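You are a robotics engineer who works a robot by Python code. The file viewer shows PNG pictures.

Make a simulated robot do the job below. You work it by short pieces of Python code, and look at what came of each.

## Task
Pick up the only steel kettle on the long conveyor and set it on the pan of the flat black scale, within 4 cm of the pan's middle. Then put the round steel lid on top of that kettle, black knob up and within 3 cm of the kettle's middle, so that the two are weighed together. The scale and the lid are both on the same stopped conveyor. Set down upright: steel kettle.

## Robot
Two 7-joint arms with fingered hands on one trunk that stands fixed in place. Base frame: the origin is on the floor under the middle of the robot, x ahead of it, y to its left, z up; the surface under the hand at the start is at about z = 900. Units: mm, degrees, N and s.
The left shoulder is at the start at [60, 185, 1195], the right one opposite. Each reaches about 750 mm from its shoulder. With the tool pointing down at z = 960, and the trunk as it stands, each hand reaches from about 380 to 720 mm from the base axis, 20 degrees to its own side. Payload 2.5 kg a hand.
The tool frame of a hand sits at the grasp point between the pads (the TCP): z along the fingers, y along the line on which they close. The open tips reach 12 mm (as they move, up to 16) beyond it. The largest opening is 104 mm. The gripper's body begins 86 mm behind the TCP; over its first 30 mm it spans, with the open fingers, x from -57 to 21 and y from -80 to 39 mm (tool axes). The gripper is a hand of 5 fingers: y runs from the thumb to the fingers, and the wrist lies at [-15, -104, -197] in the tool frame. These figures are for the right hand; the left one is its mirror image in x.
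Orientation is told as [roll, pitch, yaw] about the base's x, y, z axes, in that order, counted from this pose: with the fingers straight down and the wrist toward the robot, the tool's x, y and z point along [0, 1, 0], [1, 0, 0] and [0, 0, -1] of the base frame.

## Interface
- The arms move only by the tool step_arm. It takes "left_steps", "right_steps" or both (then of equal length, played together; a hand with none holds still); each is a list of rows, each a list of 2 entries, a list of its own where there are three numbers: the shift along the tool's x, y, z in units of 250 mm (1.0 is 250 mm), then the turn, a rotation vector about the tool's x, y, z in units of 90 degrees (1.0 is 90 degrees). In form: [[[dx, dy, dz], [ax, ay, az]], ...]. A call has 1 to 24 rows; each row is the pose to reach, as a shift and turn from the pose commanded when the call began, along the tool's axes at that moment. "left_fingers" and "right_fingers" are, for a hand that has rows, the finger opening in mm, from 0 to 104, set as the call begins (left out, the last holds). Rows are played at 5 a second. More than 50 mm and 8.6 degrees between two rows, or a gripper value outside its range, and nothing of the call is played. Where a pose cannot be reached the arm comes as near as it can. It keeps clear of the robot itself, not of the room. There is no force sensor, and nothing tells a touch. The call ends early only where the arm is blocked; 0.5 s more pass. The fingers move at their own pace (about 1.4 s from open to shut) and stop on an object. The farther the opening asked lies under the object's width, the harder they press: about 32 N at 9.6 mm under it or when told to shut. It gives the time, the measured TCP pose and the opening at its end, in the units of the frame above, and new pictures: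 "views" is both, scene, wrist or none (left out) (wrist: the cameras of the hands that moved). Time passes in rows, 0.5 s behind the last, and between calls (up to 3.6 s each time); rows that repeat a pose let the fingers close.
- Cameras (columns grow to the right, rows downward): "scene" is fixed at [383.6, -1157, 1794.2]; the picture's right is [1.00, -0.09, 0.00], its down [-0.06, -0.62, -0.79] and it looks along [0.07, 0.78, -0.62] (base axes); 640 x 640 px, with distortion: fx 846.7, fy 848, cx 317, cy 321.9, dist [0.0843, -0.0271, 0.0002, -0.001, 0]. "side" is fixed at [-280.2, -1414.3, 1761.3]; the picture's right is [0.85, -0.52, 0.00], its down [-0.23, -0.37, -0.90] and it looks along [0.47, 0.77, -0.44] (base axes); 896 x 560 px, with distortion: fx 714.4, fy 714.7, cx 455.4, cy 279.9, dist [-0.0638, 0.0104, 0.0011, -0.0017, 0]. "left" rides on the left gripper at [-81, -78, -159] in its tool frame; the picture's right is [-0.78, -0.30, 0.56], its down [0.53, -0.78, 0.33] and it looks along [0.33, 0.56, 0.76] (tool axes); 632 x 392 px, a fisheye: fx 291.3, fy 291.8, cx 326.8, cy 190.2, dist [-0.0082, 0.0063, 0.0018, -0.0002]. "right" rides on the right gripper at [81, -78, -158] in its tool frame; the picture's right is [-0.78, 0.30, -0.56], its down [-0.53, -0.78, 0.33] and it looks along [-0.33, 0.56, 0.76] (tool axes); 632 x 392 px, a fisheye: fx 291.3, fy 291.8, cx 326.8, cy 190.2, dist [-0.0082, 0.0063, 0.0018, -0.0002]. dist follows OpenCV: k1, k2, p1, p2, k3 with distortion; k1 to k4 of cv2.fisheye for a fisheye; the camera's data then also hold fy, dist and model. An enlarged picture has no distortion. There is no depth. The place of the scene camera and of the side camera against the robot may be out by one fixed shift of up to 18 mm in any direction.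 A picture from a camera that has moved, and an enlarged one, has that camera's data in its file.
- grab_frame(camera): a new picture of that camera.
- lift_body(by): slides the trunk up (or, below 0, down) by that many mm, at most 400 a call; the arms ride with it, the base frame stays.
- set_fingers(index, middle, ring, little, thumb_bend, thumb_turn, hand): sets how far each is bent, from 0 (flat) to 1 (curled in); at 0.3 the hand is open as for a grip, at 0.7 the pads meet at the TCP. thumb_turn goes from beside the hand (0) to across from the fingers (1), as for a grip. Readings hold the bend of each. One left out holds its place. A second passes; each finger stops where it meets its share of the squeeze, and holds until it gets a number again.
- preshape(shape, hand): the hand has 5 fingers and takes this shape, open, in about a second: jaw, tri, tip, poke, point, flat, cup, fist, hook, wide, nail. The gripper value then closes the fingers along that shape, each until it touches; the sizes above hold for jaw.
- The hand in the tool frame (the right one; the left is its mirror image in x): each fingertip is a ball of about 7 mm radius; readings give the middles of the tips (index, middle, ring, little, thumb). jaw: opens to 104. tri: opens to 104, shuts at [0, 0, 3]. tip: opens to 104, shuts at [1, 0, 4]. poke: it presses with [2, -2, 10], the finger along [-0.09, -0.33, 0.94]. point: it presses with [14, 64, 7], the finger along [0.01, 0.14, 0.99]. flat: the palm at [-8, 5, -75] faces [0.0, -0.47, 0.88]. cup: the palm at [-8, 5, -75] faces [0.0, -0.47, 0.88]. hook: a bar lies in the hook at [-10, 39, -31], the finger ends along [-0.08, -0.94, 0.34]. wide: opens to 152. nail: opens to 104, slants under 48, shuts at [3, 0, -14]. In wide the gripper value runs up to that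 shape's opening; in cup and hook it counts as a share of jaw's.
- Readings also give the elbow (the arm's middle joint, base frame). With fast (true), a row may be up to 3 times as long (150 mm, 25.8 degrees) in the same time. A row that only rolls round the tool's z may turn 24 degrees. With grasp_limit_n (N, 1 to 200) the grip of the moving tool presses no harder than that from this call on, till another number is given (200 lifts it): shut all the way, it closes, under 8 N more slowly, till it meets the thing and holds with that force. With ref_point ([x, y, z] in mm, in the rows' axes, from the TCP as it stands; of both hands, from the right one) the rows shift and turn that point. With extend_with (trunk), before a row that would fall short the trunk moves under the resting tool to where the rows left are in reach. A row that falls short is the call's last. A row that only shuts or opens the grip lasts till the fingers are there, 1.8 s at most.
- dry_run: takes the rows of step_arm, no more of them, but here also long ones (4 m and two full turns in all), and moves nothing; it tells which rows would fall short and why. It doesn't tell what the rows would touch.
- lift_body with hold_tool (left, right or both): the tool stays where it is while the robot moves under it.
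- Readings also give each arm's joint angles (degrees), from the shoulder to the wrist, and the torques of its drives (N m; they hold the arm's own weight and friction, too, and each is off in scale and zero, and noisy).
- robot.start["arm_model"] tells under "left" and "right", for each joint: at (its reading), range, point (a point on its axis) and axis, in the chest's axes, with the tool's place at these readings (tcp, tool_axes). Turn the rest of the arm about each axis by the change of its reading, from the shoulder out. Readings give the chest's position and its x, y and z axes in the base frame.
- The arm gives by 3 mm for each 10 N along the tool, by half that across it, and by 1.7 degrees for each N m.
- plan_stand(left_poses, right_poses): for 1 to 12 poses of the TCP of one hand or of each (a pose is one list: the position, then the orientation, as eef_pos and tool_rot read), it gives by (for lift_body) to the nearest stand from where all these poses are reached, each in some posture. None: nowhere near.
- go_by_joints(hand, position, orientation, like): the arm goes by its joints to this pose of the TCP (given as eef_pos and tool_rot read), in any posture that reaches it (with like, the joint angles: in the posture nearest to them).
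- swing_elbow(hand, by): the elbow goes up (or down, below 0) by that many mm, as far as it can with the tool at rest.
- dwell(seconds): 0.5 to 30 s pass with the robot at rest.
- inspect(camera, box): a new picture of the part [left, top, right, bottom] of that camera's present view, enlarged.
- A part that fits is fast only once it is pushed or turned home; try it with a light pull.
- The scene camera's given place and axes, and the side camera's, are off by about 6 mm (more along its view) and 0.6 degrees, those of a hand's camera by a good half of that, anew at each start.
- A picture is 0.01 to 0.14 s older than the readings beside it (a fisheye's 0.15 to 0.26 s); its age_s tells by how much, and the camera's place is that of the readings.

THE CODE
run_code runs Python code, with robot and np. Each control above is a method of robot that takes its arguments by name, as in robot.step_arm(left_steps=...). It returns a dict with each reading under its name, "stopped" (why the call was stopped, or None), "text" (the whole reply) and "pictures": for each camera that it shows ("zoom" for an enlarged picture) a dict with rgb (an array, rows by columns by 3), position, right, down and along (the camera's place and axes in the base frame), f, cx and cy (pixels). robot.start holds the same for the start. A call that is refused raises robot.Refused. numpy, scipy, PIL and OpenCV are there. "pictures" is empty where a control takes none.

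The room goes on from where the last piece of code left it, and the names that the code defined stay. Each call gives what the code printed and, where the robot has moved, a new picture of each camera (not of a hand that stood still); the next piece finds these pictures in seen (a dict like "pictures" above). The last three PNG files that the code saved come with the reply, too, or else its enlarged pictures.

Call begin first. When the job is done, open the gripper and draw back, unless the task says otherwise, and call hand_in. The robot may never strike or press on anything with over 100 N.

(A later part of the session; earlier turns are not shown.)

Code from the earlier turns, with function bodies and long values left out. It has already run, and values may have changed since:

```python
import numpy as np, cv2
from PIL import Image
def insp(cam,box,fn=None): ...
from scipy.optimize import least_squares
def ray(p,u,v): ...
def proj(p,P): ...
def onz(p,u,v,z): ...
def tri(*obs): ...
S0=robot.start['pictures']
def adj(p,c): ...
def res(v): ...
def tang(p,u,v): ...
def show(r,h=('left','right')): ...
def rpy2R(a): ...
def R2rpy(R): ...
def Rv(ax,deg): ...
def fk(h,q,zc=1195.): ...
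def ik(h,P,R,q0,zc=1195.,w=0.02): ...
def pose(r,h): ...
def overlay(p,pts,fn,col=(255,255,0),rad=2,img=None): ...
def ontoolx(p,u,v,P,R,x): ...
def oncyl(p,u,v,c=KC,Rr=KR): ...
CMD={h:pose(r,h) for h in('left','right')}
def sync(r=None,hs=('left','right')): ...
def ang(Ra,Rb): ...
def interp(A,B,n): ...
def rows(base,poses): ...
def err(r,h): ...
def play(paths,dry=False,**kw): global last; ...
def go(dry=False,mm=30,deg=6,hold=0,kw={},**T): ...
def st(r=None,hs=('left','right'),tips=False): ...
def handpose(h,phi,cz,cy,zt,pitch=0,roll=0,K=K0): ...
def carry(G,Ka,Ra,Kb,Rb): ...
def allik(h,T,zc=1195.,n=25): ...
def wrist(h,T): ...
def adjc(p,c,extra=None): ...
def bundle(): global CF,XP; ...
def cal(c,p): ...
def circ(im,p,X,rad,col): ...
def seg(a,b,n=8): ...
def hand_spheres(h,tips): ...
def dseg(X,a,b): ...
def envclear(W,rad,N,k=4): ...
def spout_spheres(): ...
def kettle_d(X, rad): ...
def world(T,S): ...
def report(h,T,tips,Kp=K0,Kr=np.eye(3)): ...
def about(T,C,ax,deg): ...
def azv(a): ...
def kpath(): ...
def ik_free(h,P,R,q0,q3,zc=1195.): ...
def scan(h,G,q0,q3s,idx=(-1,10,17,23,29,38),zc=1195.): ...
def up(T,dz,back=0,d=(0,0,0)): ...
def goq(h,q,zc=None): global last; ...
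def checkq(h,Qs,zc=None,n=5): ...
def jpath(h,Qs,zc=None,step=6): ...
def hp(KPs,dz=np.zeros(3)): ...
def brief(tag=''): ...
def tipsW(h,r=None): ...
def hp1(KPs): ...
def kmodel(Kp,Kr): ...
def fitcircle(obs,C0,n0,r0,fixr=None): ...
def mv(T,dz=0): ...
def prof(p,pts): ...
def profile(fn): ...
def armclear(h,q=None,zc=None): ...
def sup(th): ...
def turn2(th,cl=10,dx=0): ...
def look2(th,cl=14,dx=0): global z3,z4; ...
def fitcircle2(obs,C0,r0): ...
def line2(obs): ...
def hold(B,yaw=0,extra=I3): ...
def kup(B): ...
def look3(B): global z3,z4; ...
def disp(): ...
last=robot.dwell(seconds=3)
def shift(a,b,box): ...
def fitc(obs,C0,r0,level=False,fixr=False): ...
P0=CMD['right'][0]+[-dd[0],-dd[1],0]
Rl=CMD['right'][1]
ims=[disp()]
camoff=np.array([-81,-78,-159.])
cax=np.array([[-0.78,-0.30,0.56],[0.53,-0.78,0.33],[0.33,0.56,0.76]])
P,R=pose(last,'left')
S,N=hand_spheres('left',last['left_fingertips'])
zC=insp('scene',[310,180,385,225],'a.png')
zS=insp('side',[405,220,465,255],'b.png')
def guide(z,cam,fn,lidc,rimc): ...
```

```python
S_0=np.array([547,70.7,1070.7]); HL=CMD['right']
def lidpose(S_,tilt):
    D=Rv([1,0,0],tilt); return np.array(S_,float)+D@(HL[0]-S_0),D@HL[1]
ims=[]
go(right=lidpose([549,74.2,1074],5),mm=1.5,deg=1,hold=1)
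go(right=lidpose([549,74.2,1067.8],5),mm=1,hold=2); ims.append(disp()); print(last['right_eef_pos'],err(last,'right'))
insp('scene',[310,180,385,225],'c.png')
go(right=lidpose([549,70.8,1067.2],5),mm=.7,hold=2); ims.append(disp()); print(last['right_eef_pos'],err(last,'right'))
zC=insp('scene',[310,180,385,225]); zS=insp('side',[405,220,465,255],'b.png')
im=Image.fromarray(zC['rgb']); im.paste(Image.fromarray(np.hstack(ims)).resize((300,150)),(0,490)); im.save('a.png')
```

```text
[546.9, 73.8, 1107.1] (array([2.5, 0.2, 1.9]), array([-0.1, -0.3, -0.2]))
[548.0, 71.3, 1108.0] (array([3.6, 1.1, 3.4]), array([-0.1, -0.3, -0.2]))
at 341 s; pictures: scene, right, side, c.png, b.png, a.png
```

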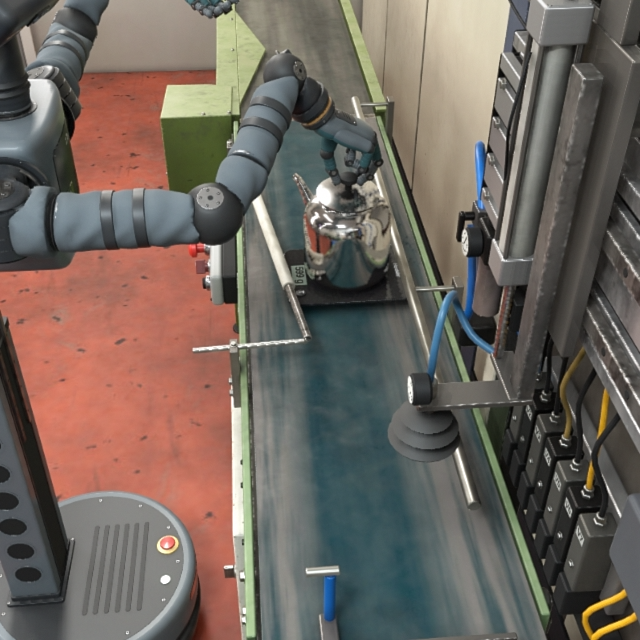

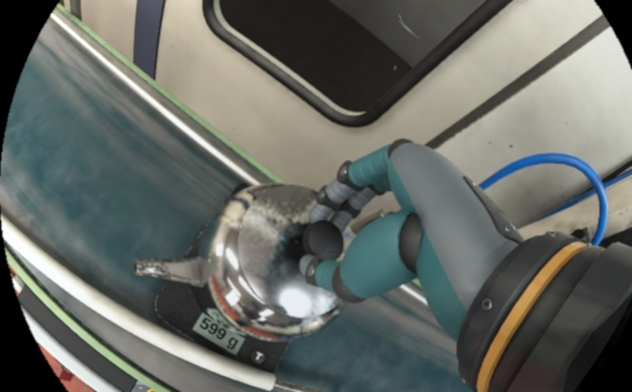

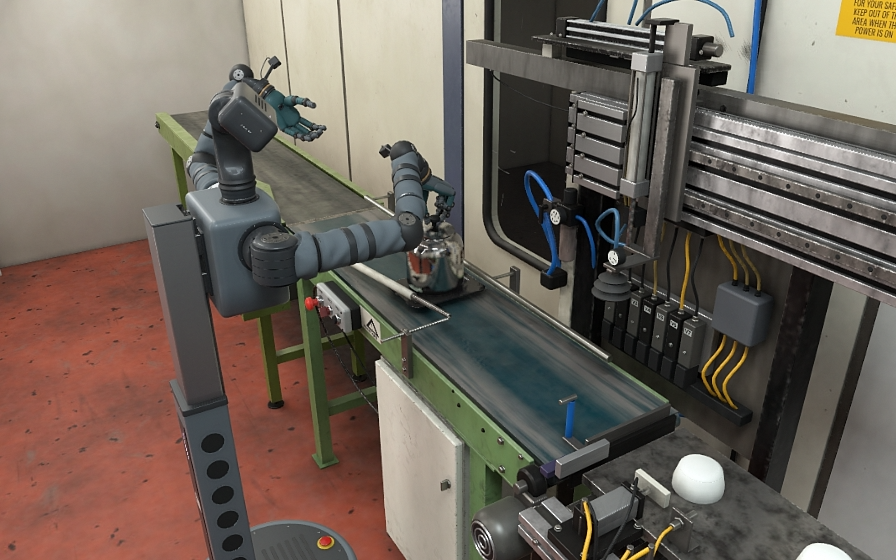

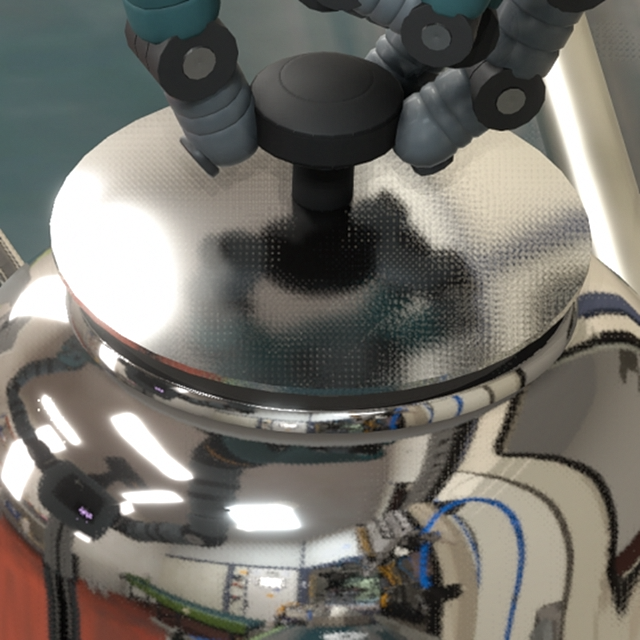

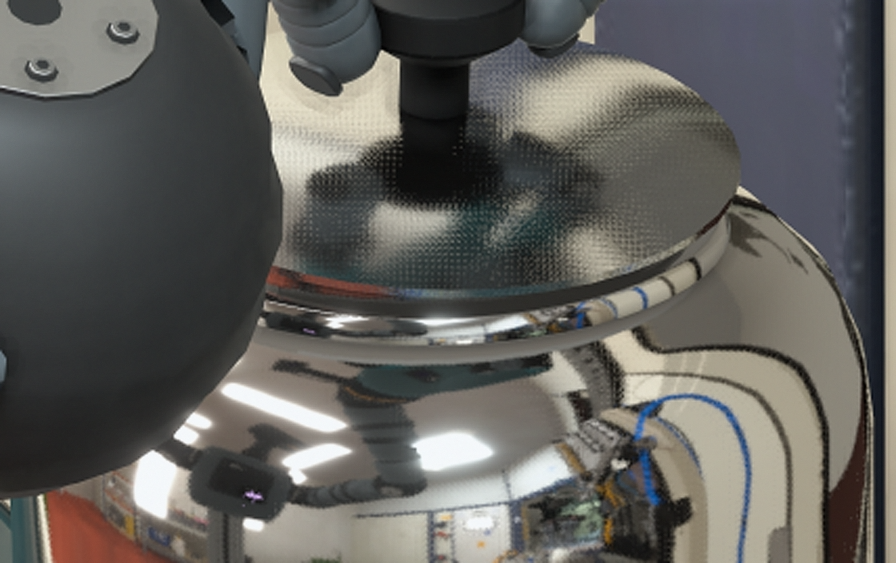

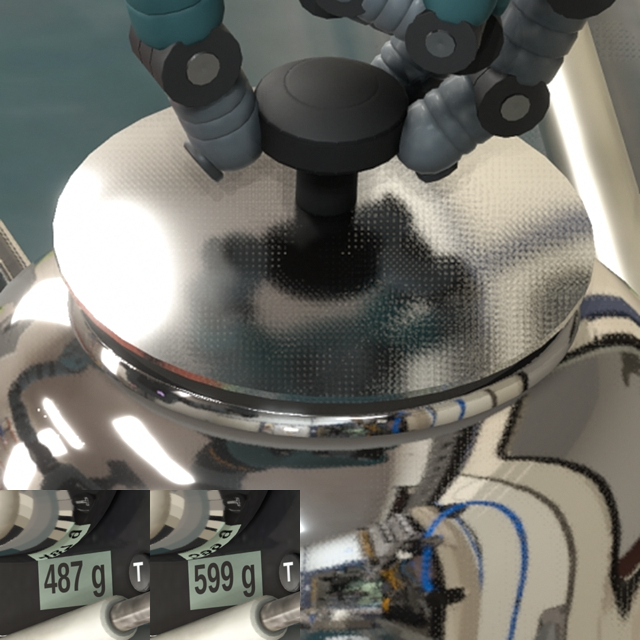

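```python
ims=[]
go(right=lidpose([549,70.6,1066.0],0),mm=.7,deg=.6,hold=2); ims.append(disp()); print(last['right_eef_pos'],err(last,'right'))
go(right=lidpose([549,70.6,1063.0],0),mm=1,hold=2); ims.append(disp()); print(last['right_eef_pos'],err(last,'right'))
zC=insp('scene',[310,180,385,225]); zS=insp('side',[405,220,465,255])
guide(zC,'scene','a.png',[549,70.6,1075.5],[549,70.6,1066]); guide(zS,'side','b.png',[549,70.6,1075.5],[549,70.6,1066])
Image.fromarray(np.hstack(ims)).save('c.png')
```

```text
[547.3, 73.6, 1106.7] (array([2.9, 0.3, 3.4]), array([-0.1,  0.2, -0.5]))
[547.9, 73.5, 1104.5] (array([3.5, 0.2, 4.2]), array([ 0. , -0.1, -0.4]))
at 345 s; pictures: scene, right, side, a.png, b.png, c.png
```

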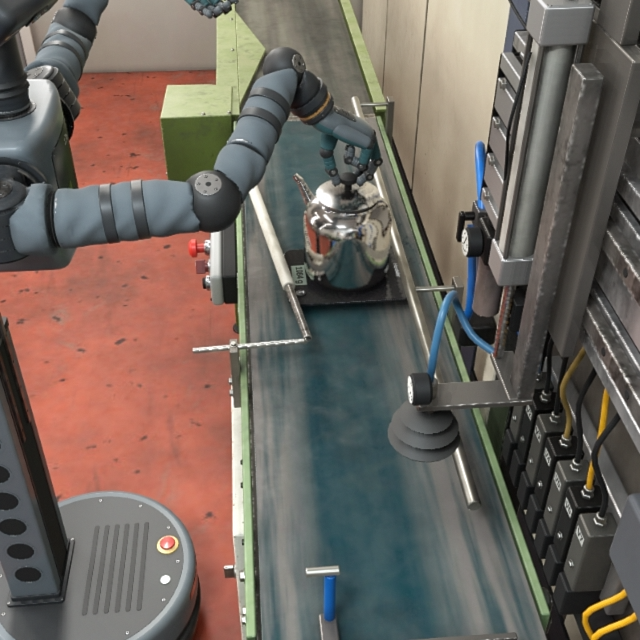

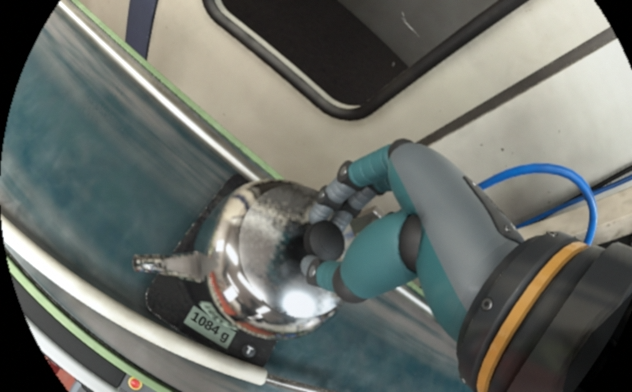

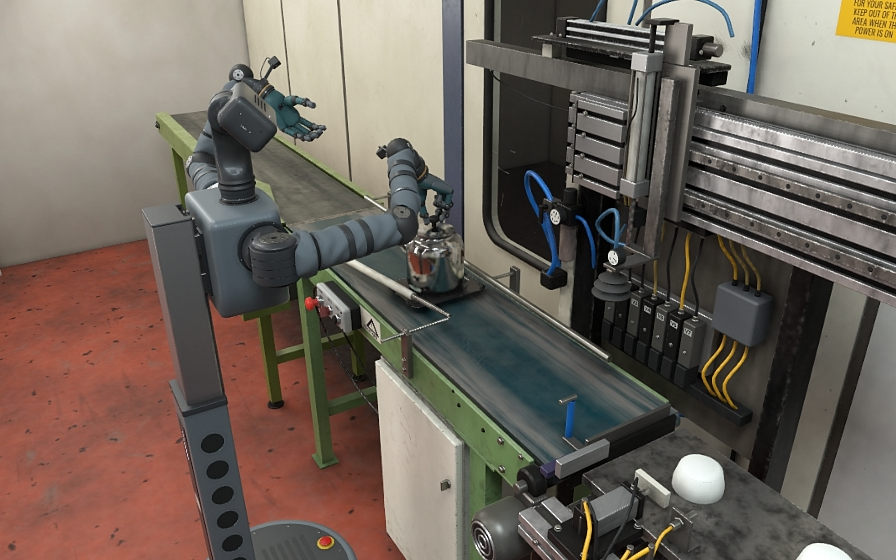

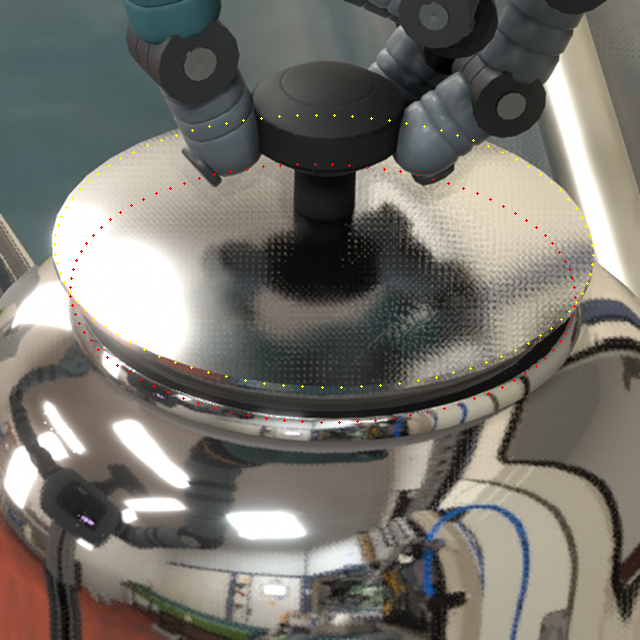

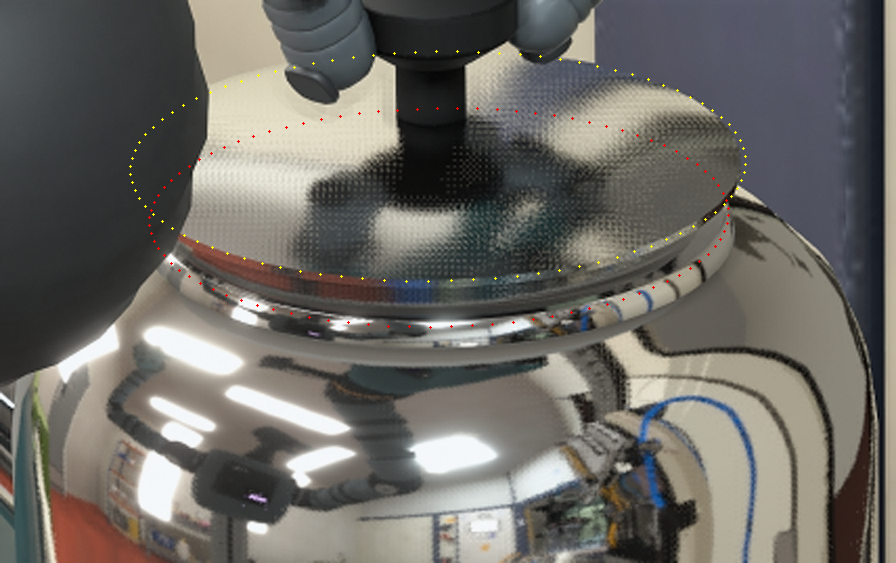

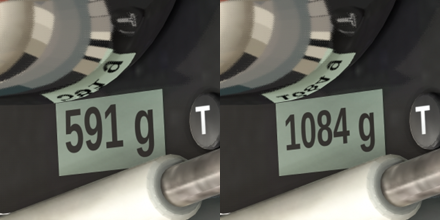

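```python
go(right=lidpose([549,70.6,1072],0),mm=2,hold=1)
go(right=lidpose([549.8,67.9,1072],0),mm=1,hold=1)
go(right=lidpose([549.8,67.9,1069],0),mm=1,hold=2); print(last['right_eef_pos'],err(last,'right'))
zC=insp('scene',[310,180,385,225]); zS=insp('side',[405,220,465,255])
guide(zC,'scene','a.png',[549.8,68.9,1077.5],[549.8,68.9,1066]); guide(zS,'side','b.png',[549.8,68.9,1077.5],[549.8,68.9,1066])
Image.fromarray(disp()).save('c.png')
```

```text
[548.5, 71.4, 1108.3] (array([3.3, 0.8, 2. ]), array([-0.1, -0. , -0.4]))
at 348 s; pictures: scene, side, a.png, b.png, c.png
```

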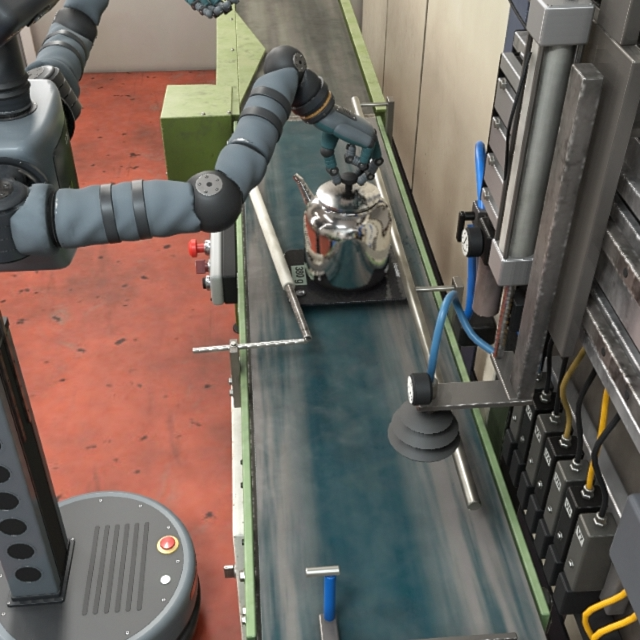

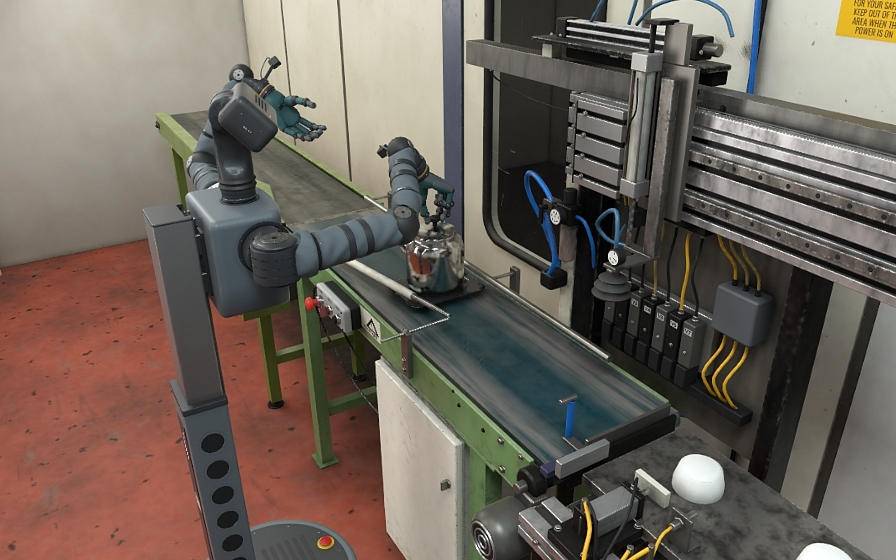

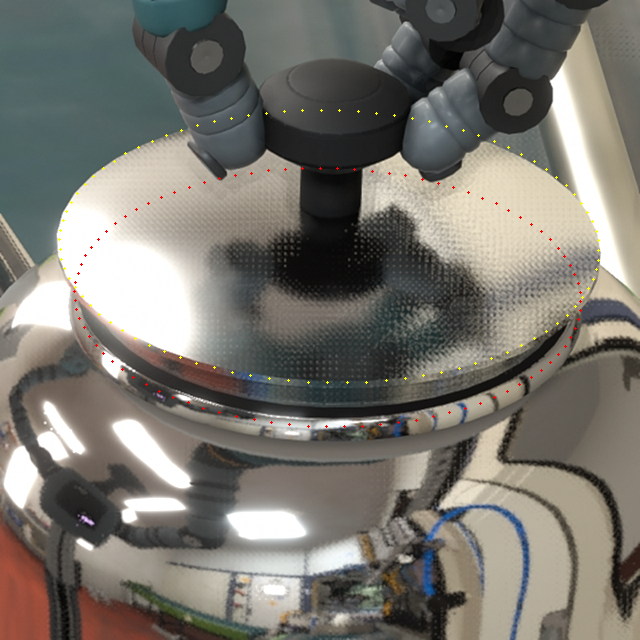

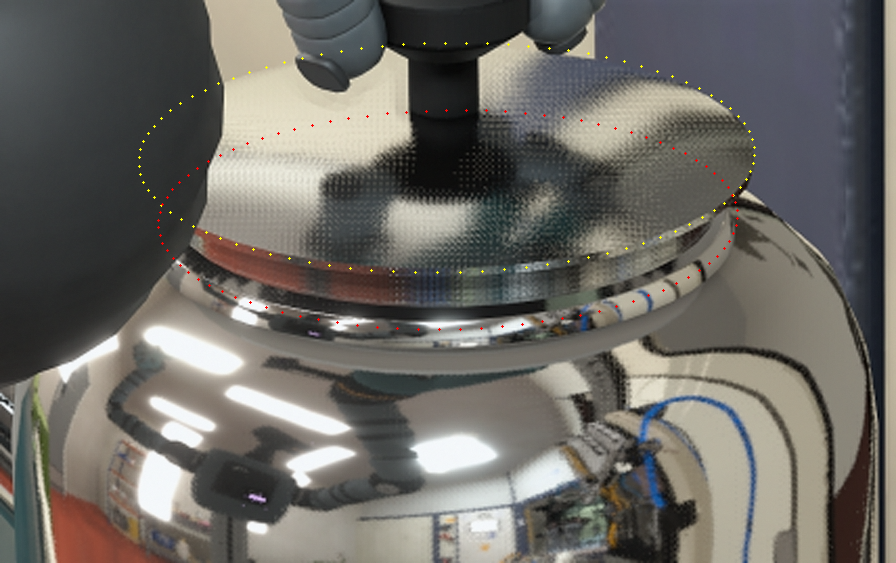

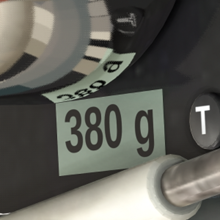

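```python
ims=[]
for z_ in(1066,1063.5,1061):
    go(right=lidpose([549.5,68.0,z_],0),mm=.8,hold=2); ims.append(disp()); print(z_,last['right_eef_pos'],err(last,'right')[0],last['right_joint torques'][0])
zC=insp('scene',[310,180,385,225]); zS=insp('side',[405,220,465,255])
guide(zC,'scene','a.png',[549.8,68.9,1075.5],[549.8,68.9,1066]); guide(zS,'side','b.png',[549.8,68.9,1075.5],[549.8,68.9,1066])
Image.fromarray(np.hstack(ims)).save('c.png')
```

```text
1066 [549.1, 71.5, 1104.7] [4.2 0.8 1.4] 12.81
1063.5 [549.3, 71.6, 1104.4] [4.4 0.9 3.6] 11.98
1061 [549.2, 71.6, 1104.2] [4.3 0.9 5.9] 9.88
at 352 s; pictures: scene, right, side, a.png, b.png, c.png
```

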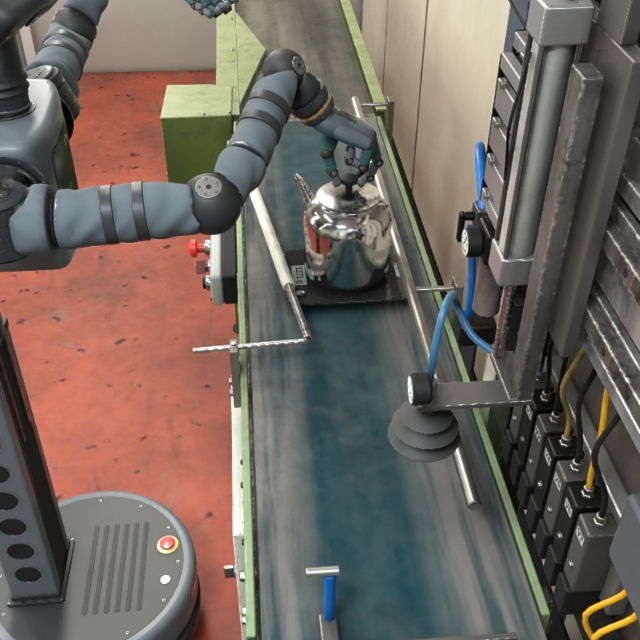

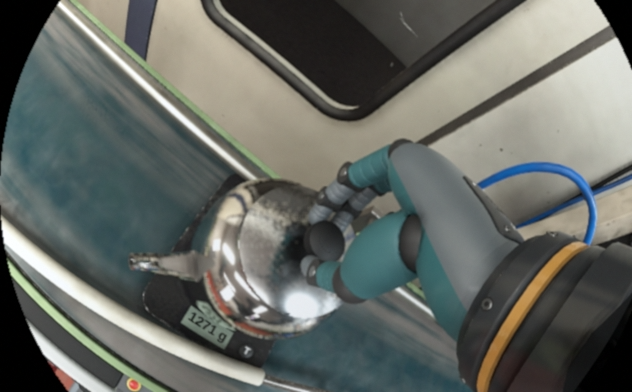

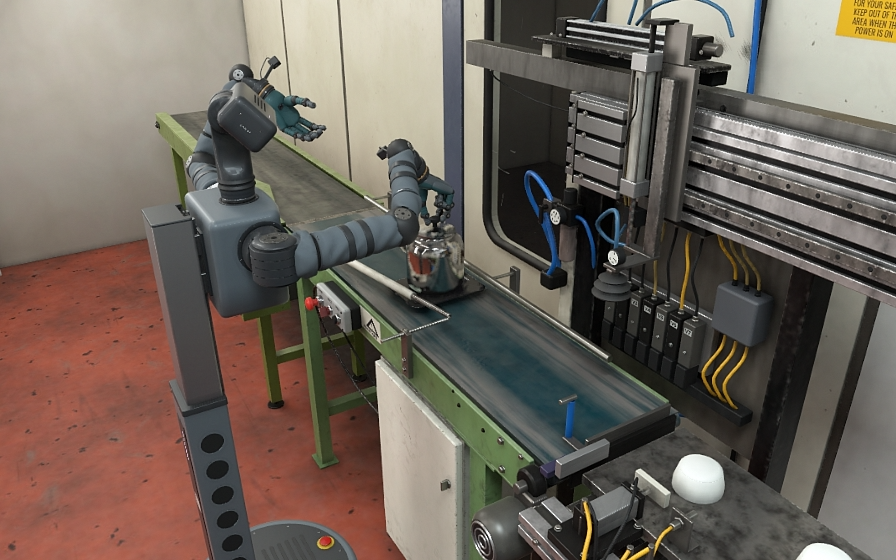

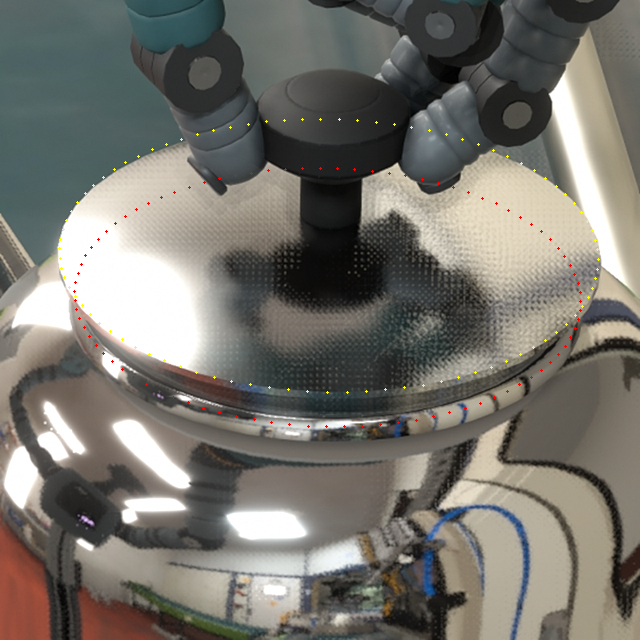

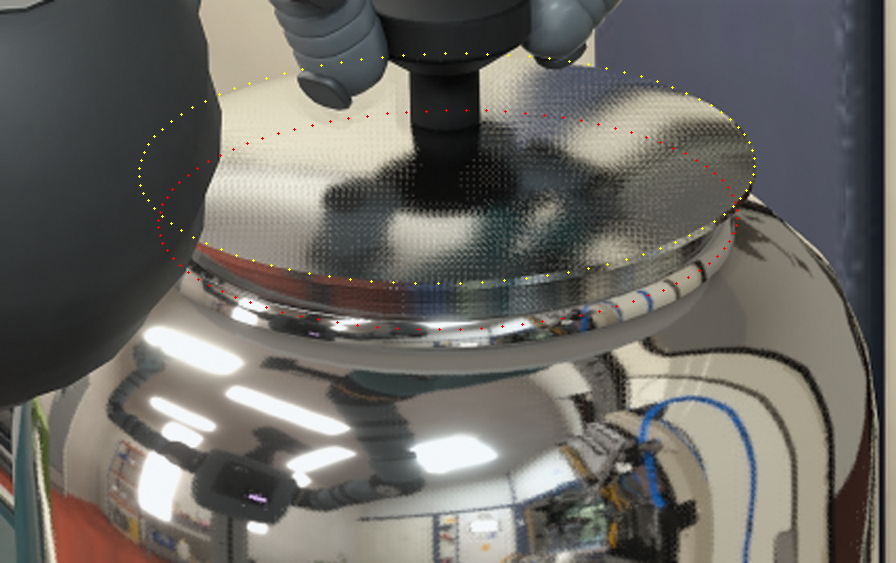

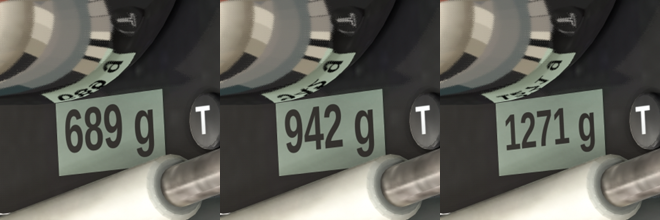

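```python
go(right=lidpose([549.5,68.0,1066.8],0),mm=1.2,hold=2); ims=[disp()]
for w in(24,32,60):
    play({'right':[CMD['right']]*3},right_fingers=w)
ims.append(disp()); print(last['right_fingertips'])
go(right=up(CMD['right'],60),mm=8,hold=1); ims.append(disp())
Image.fromarray(np.hstack(ims)).save('c.png')
zC=insp('scene',[300,160,395,235],'a.png'); zS=insp('side',[400,205,470,262],'b.png')
```

```text
[[8.8, 36.9, 4.2], [-8.3, 36.2, 3.5], [-24.5, -6.3, -56.6], [-36.3, -8.5, -61.9], [-0.8, -38.4, 1.9]]
at 359 s; pictures: scene, right, side, c.png, a.png, b.png
```

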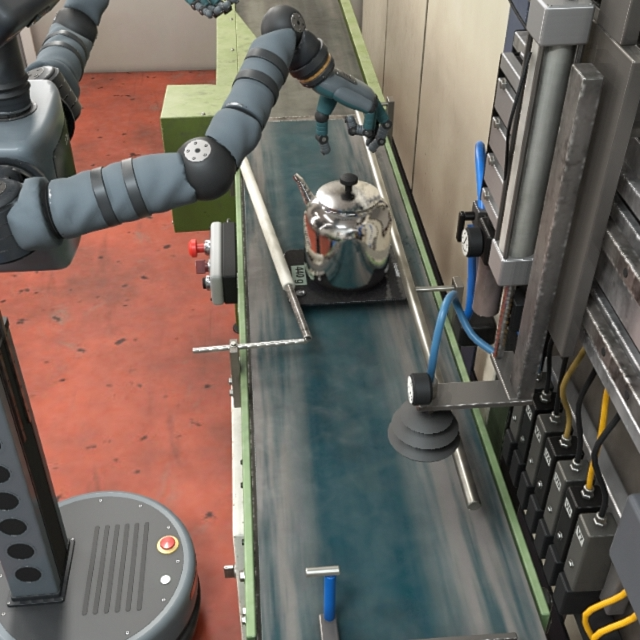

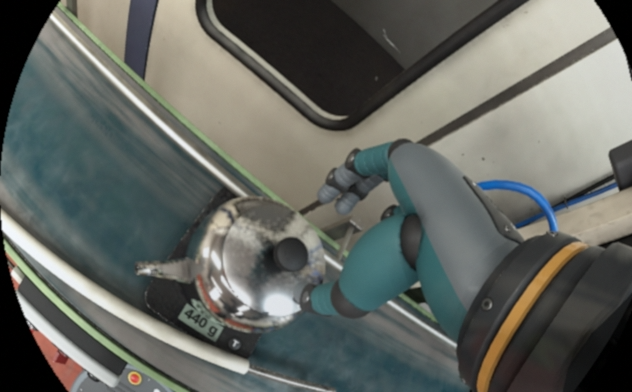

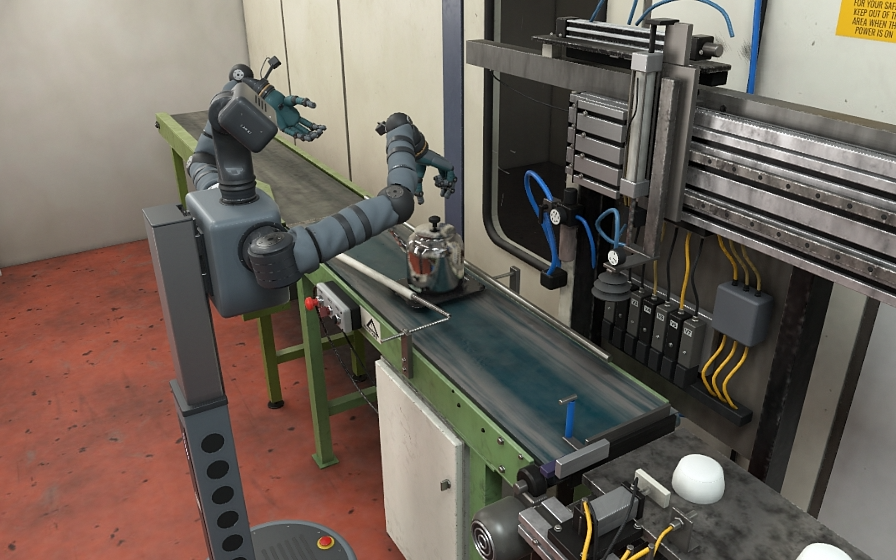

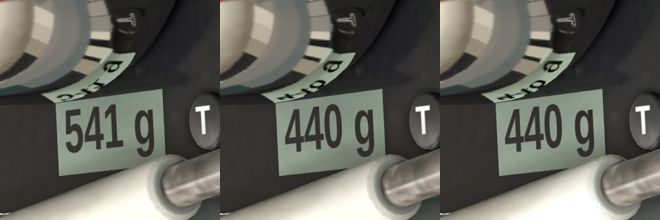

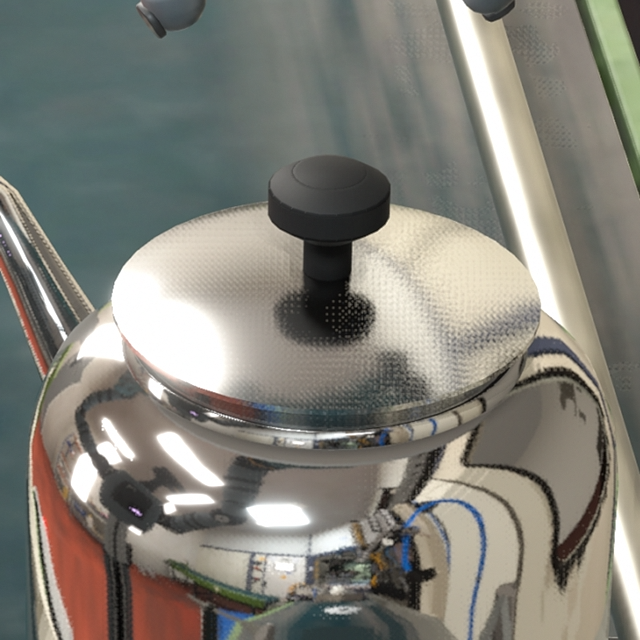

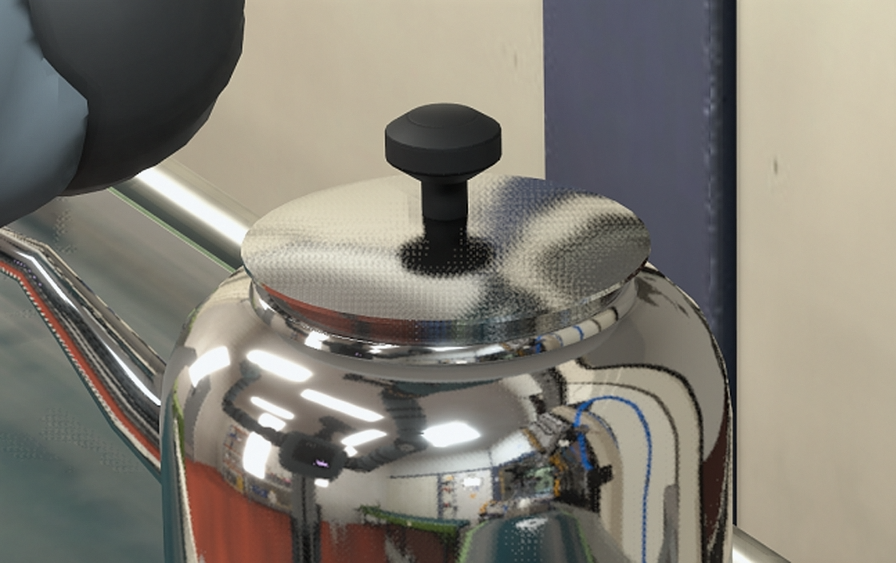

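```python
T=(np.array([400,-200,1220.]),rpy2R([0,-10,0])); t=go(dry=True,right=T); print(t[:60]); assert t.startswith('every')
go(right=T,mm=20,kw=dict(right_fingers=100))
last=robot.dwell(seconds=12); st()
zC2=insp('scene',[300,160,395,235]); zS2=insp('side',[400,205,470,262])
print('lid drift px',shift(zC['rgb'].astype(float),zC2['rgb'].astype(float),(250,140,410,260)))
kn=tri((cal('scene',zC2),330,173),(cal('side',zS2),442,115)); print('knob',kn)
Lk=[tang(cal('scene',zC2),27,520),tang(cal('scene',zC2),618,490),tang(cal('side',zS2),161,440),tang(cal('side',zS2),735,430)]
s=least_squares(lambda v:[abs((v[:2]-o)@n_)-v[2] for o,n_ in Lk],[549,68,74]); print('kettle',s.x.round(1),'to pan middle',np.linalg.norm(s.x[:2]-[550.5,66]).round(1),'knob to kettle',np.linalg.norm(s.x[:2]-kn[0][:2]).round(1))
insp('scene',[270,155,430,325],'a.png'); insp('side',[375,200,515,325],'b.png')
b=robot.grab_frame(camera='side')['pictures']['side']['rgb'].astype(float)
Image.fromarray(np.clip(np.abs(b-S0['side']['rgb'].astype(float))*3,0,255).astype(np.uint8)).save('c.png')
```

```text
every row is in reach
right fingertips at the last pose, as 
t 374.7 stopped None chest [3.1, 0.3, 1201.9]
left [360.5, 340.9, 1336.8] [-82.5, 65.1, 36.2] err [ 1.5  1.7 -0.3] [-0.2  0.1 -0.1] gap 59.4 elbow [79.6, 453.2, 1219.2] 
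   q [112.0, 88.5, -53.8, 87.9, 122.5, -101.1, 126.7] tau [3.35, -3.57, 3.74, -0.16, 0.34, 0.85, -0.03]
right [401.5, -201.8, 1221.3] [-0.2, -9.9, -0.2] err [ 1.5 -1.8  1.3] [-0.2  0.1 -0.2] gap 95.5 elbow [199.3, -415.5, 1249.8] 
   q [104.4, 61.2, -54.6, 124.0, 80.4, -103.5, 57.0] tau [8.28, -1.53, 2.75, -1.15, -0.71, 0.82, 0.03]
lid drift px [0.02 0.01]
knob (array([ 549.6,   69.5, 1110.6]), [0.3, 0.3])
kettle [550.   70.6  75. ] to pan middle 4.6 knob to kettle 1.1
at 375 s; pictures: scene, right, side, a.png, b.png, c.png
```

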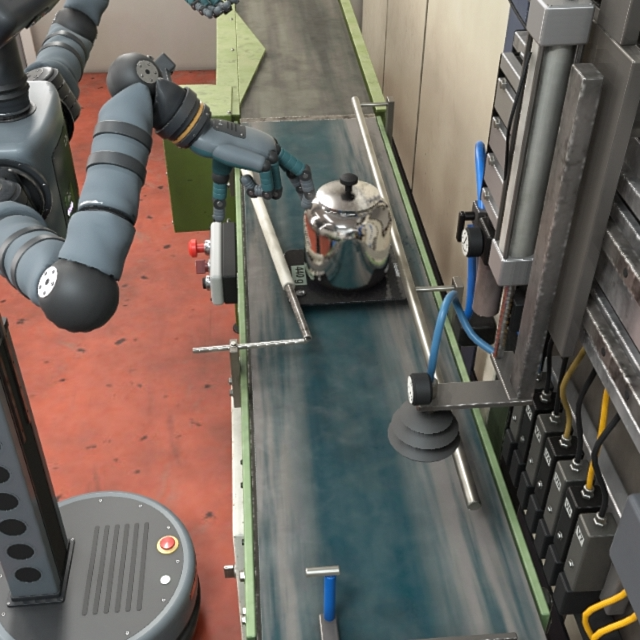

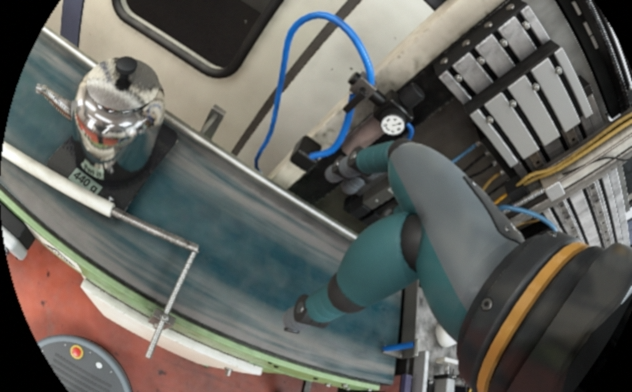

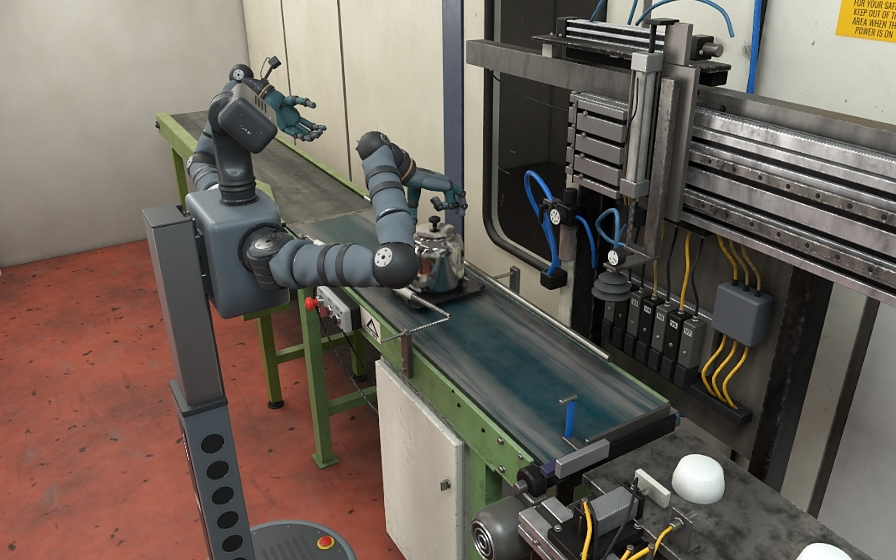

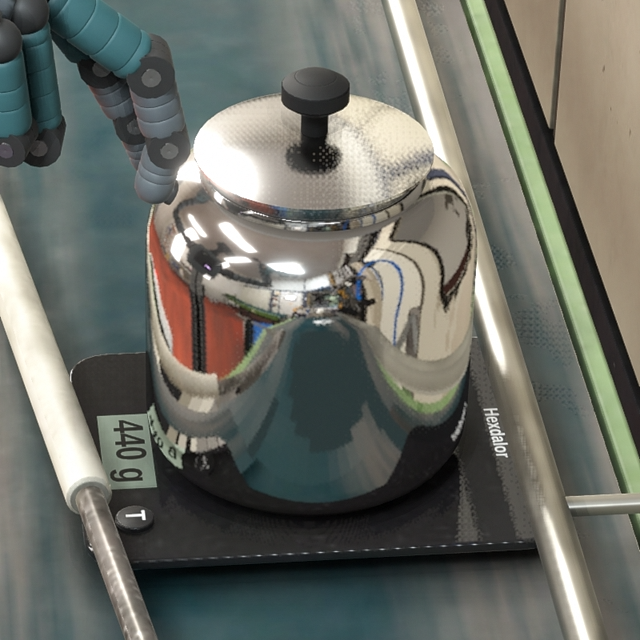

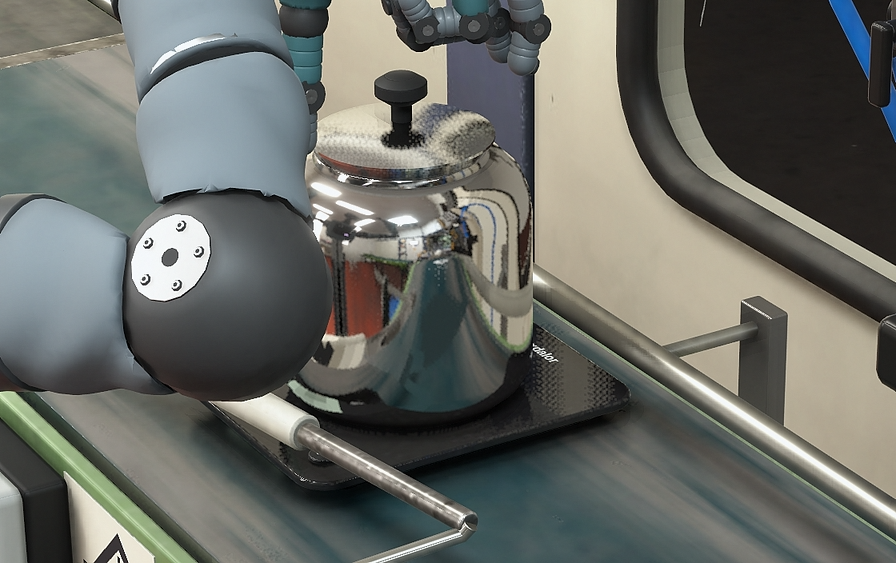

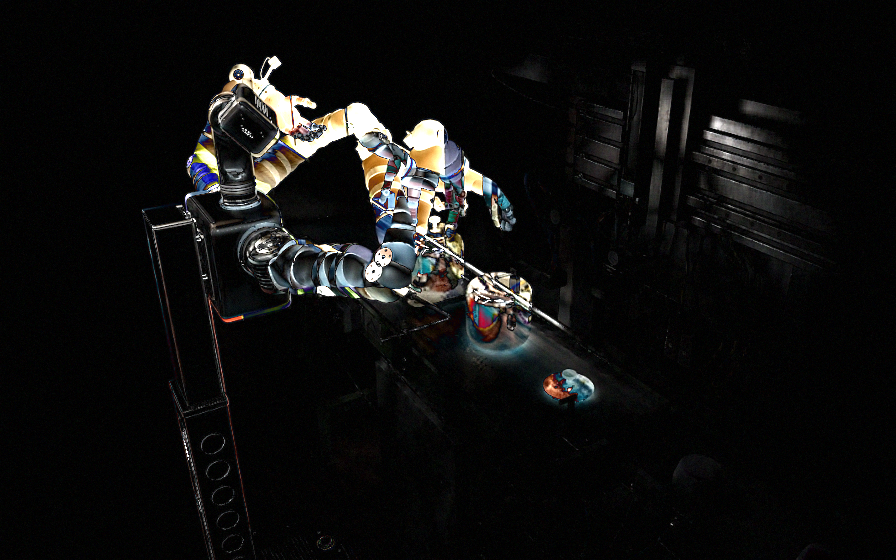

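Request:
hand_in()

```text
Handed in.
```

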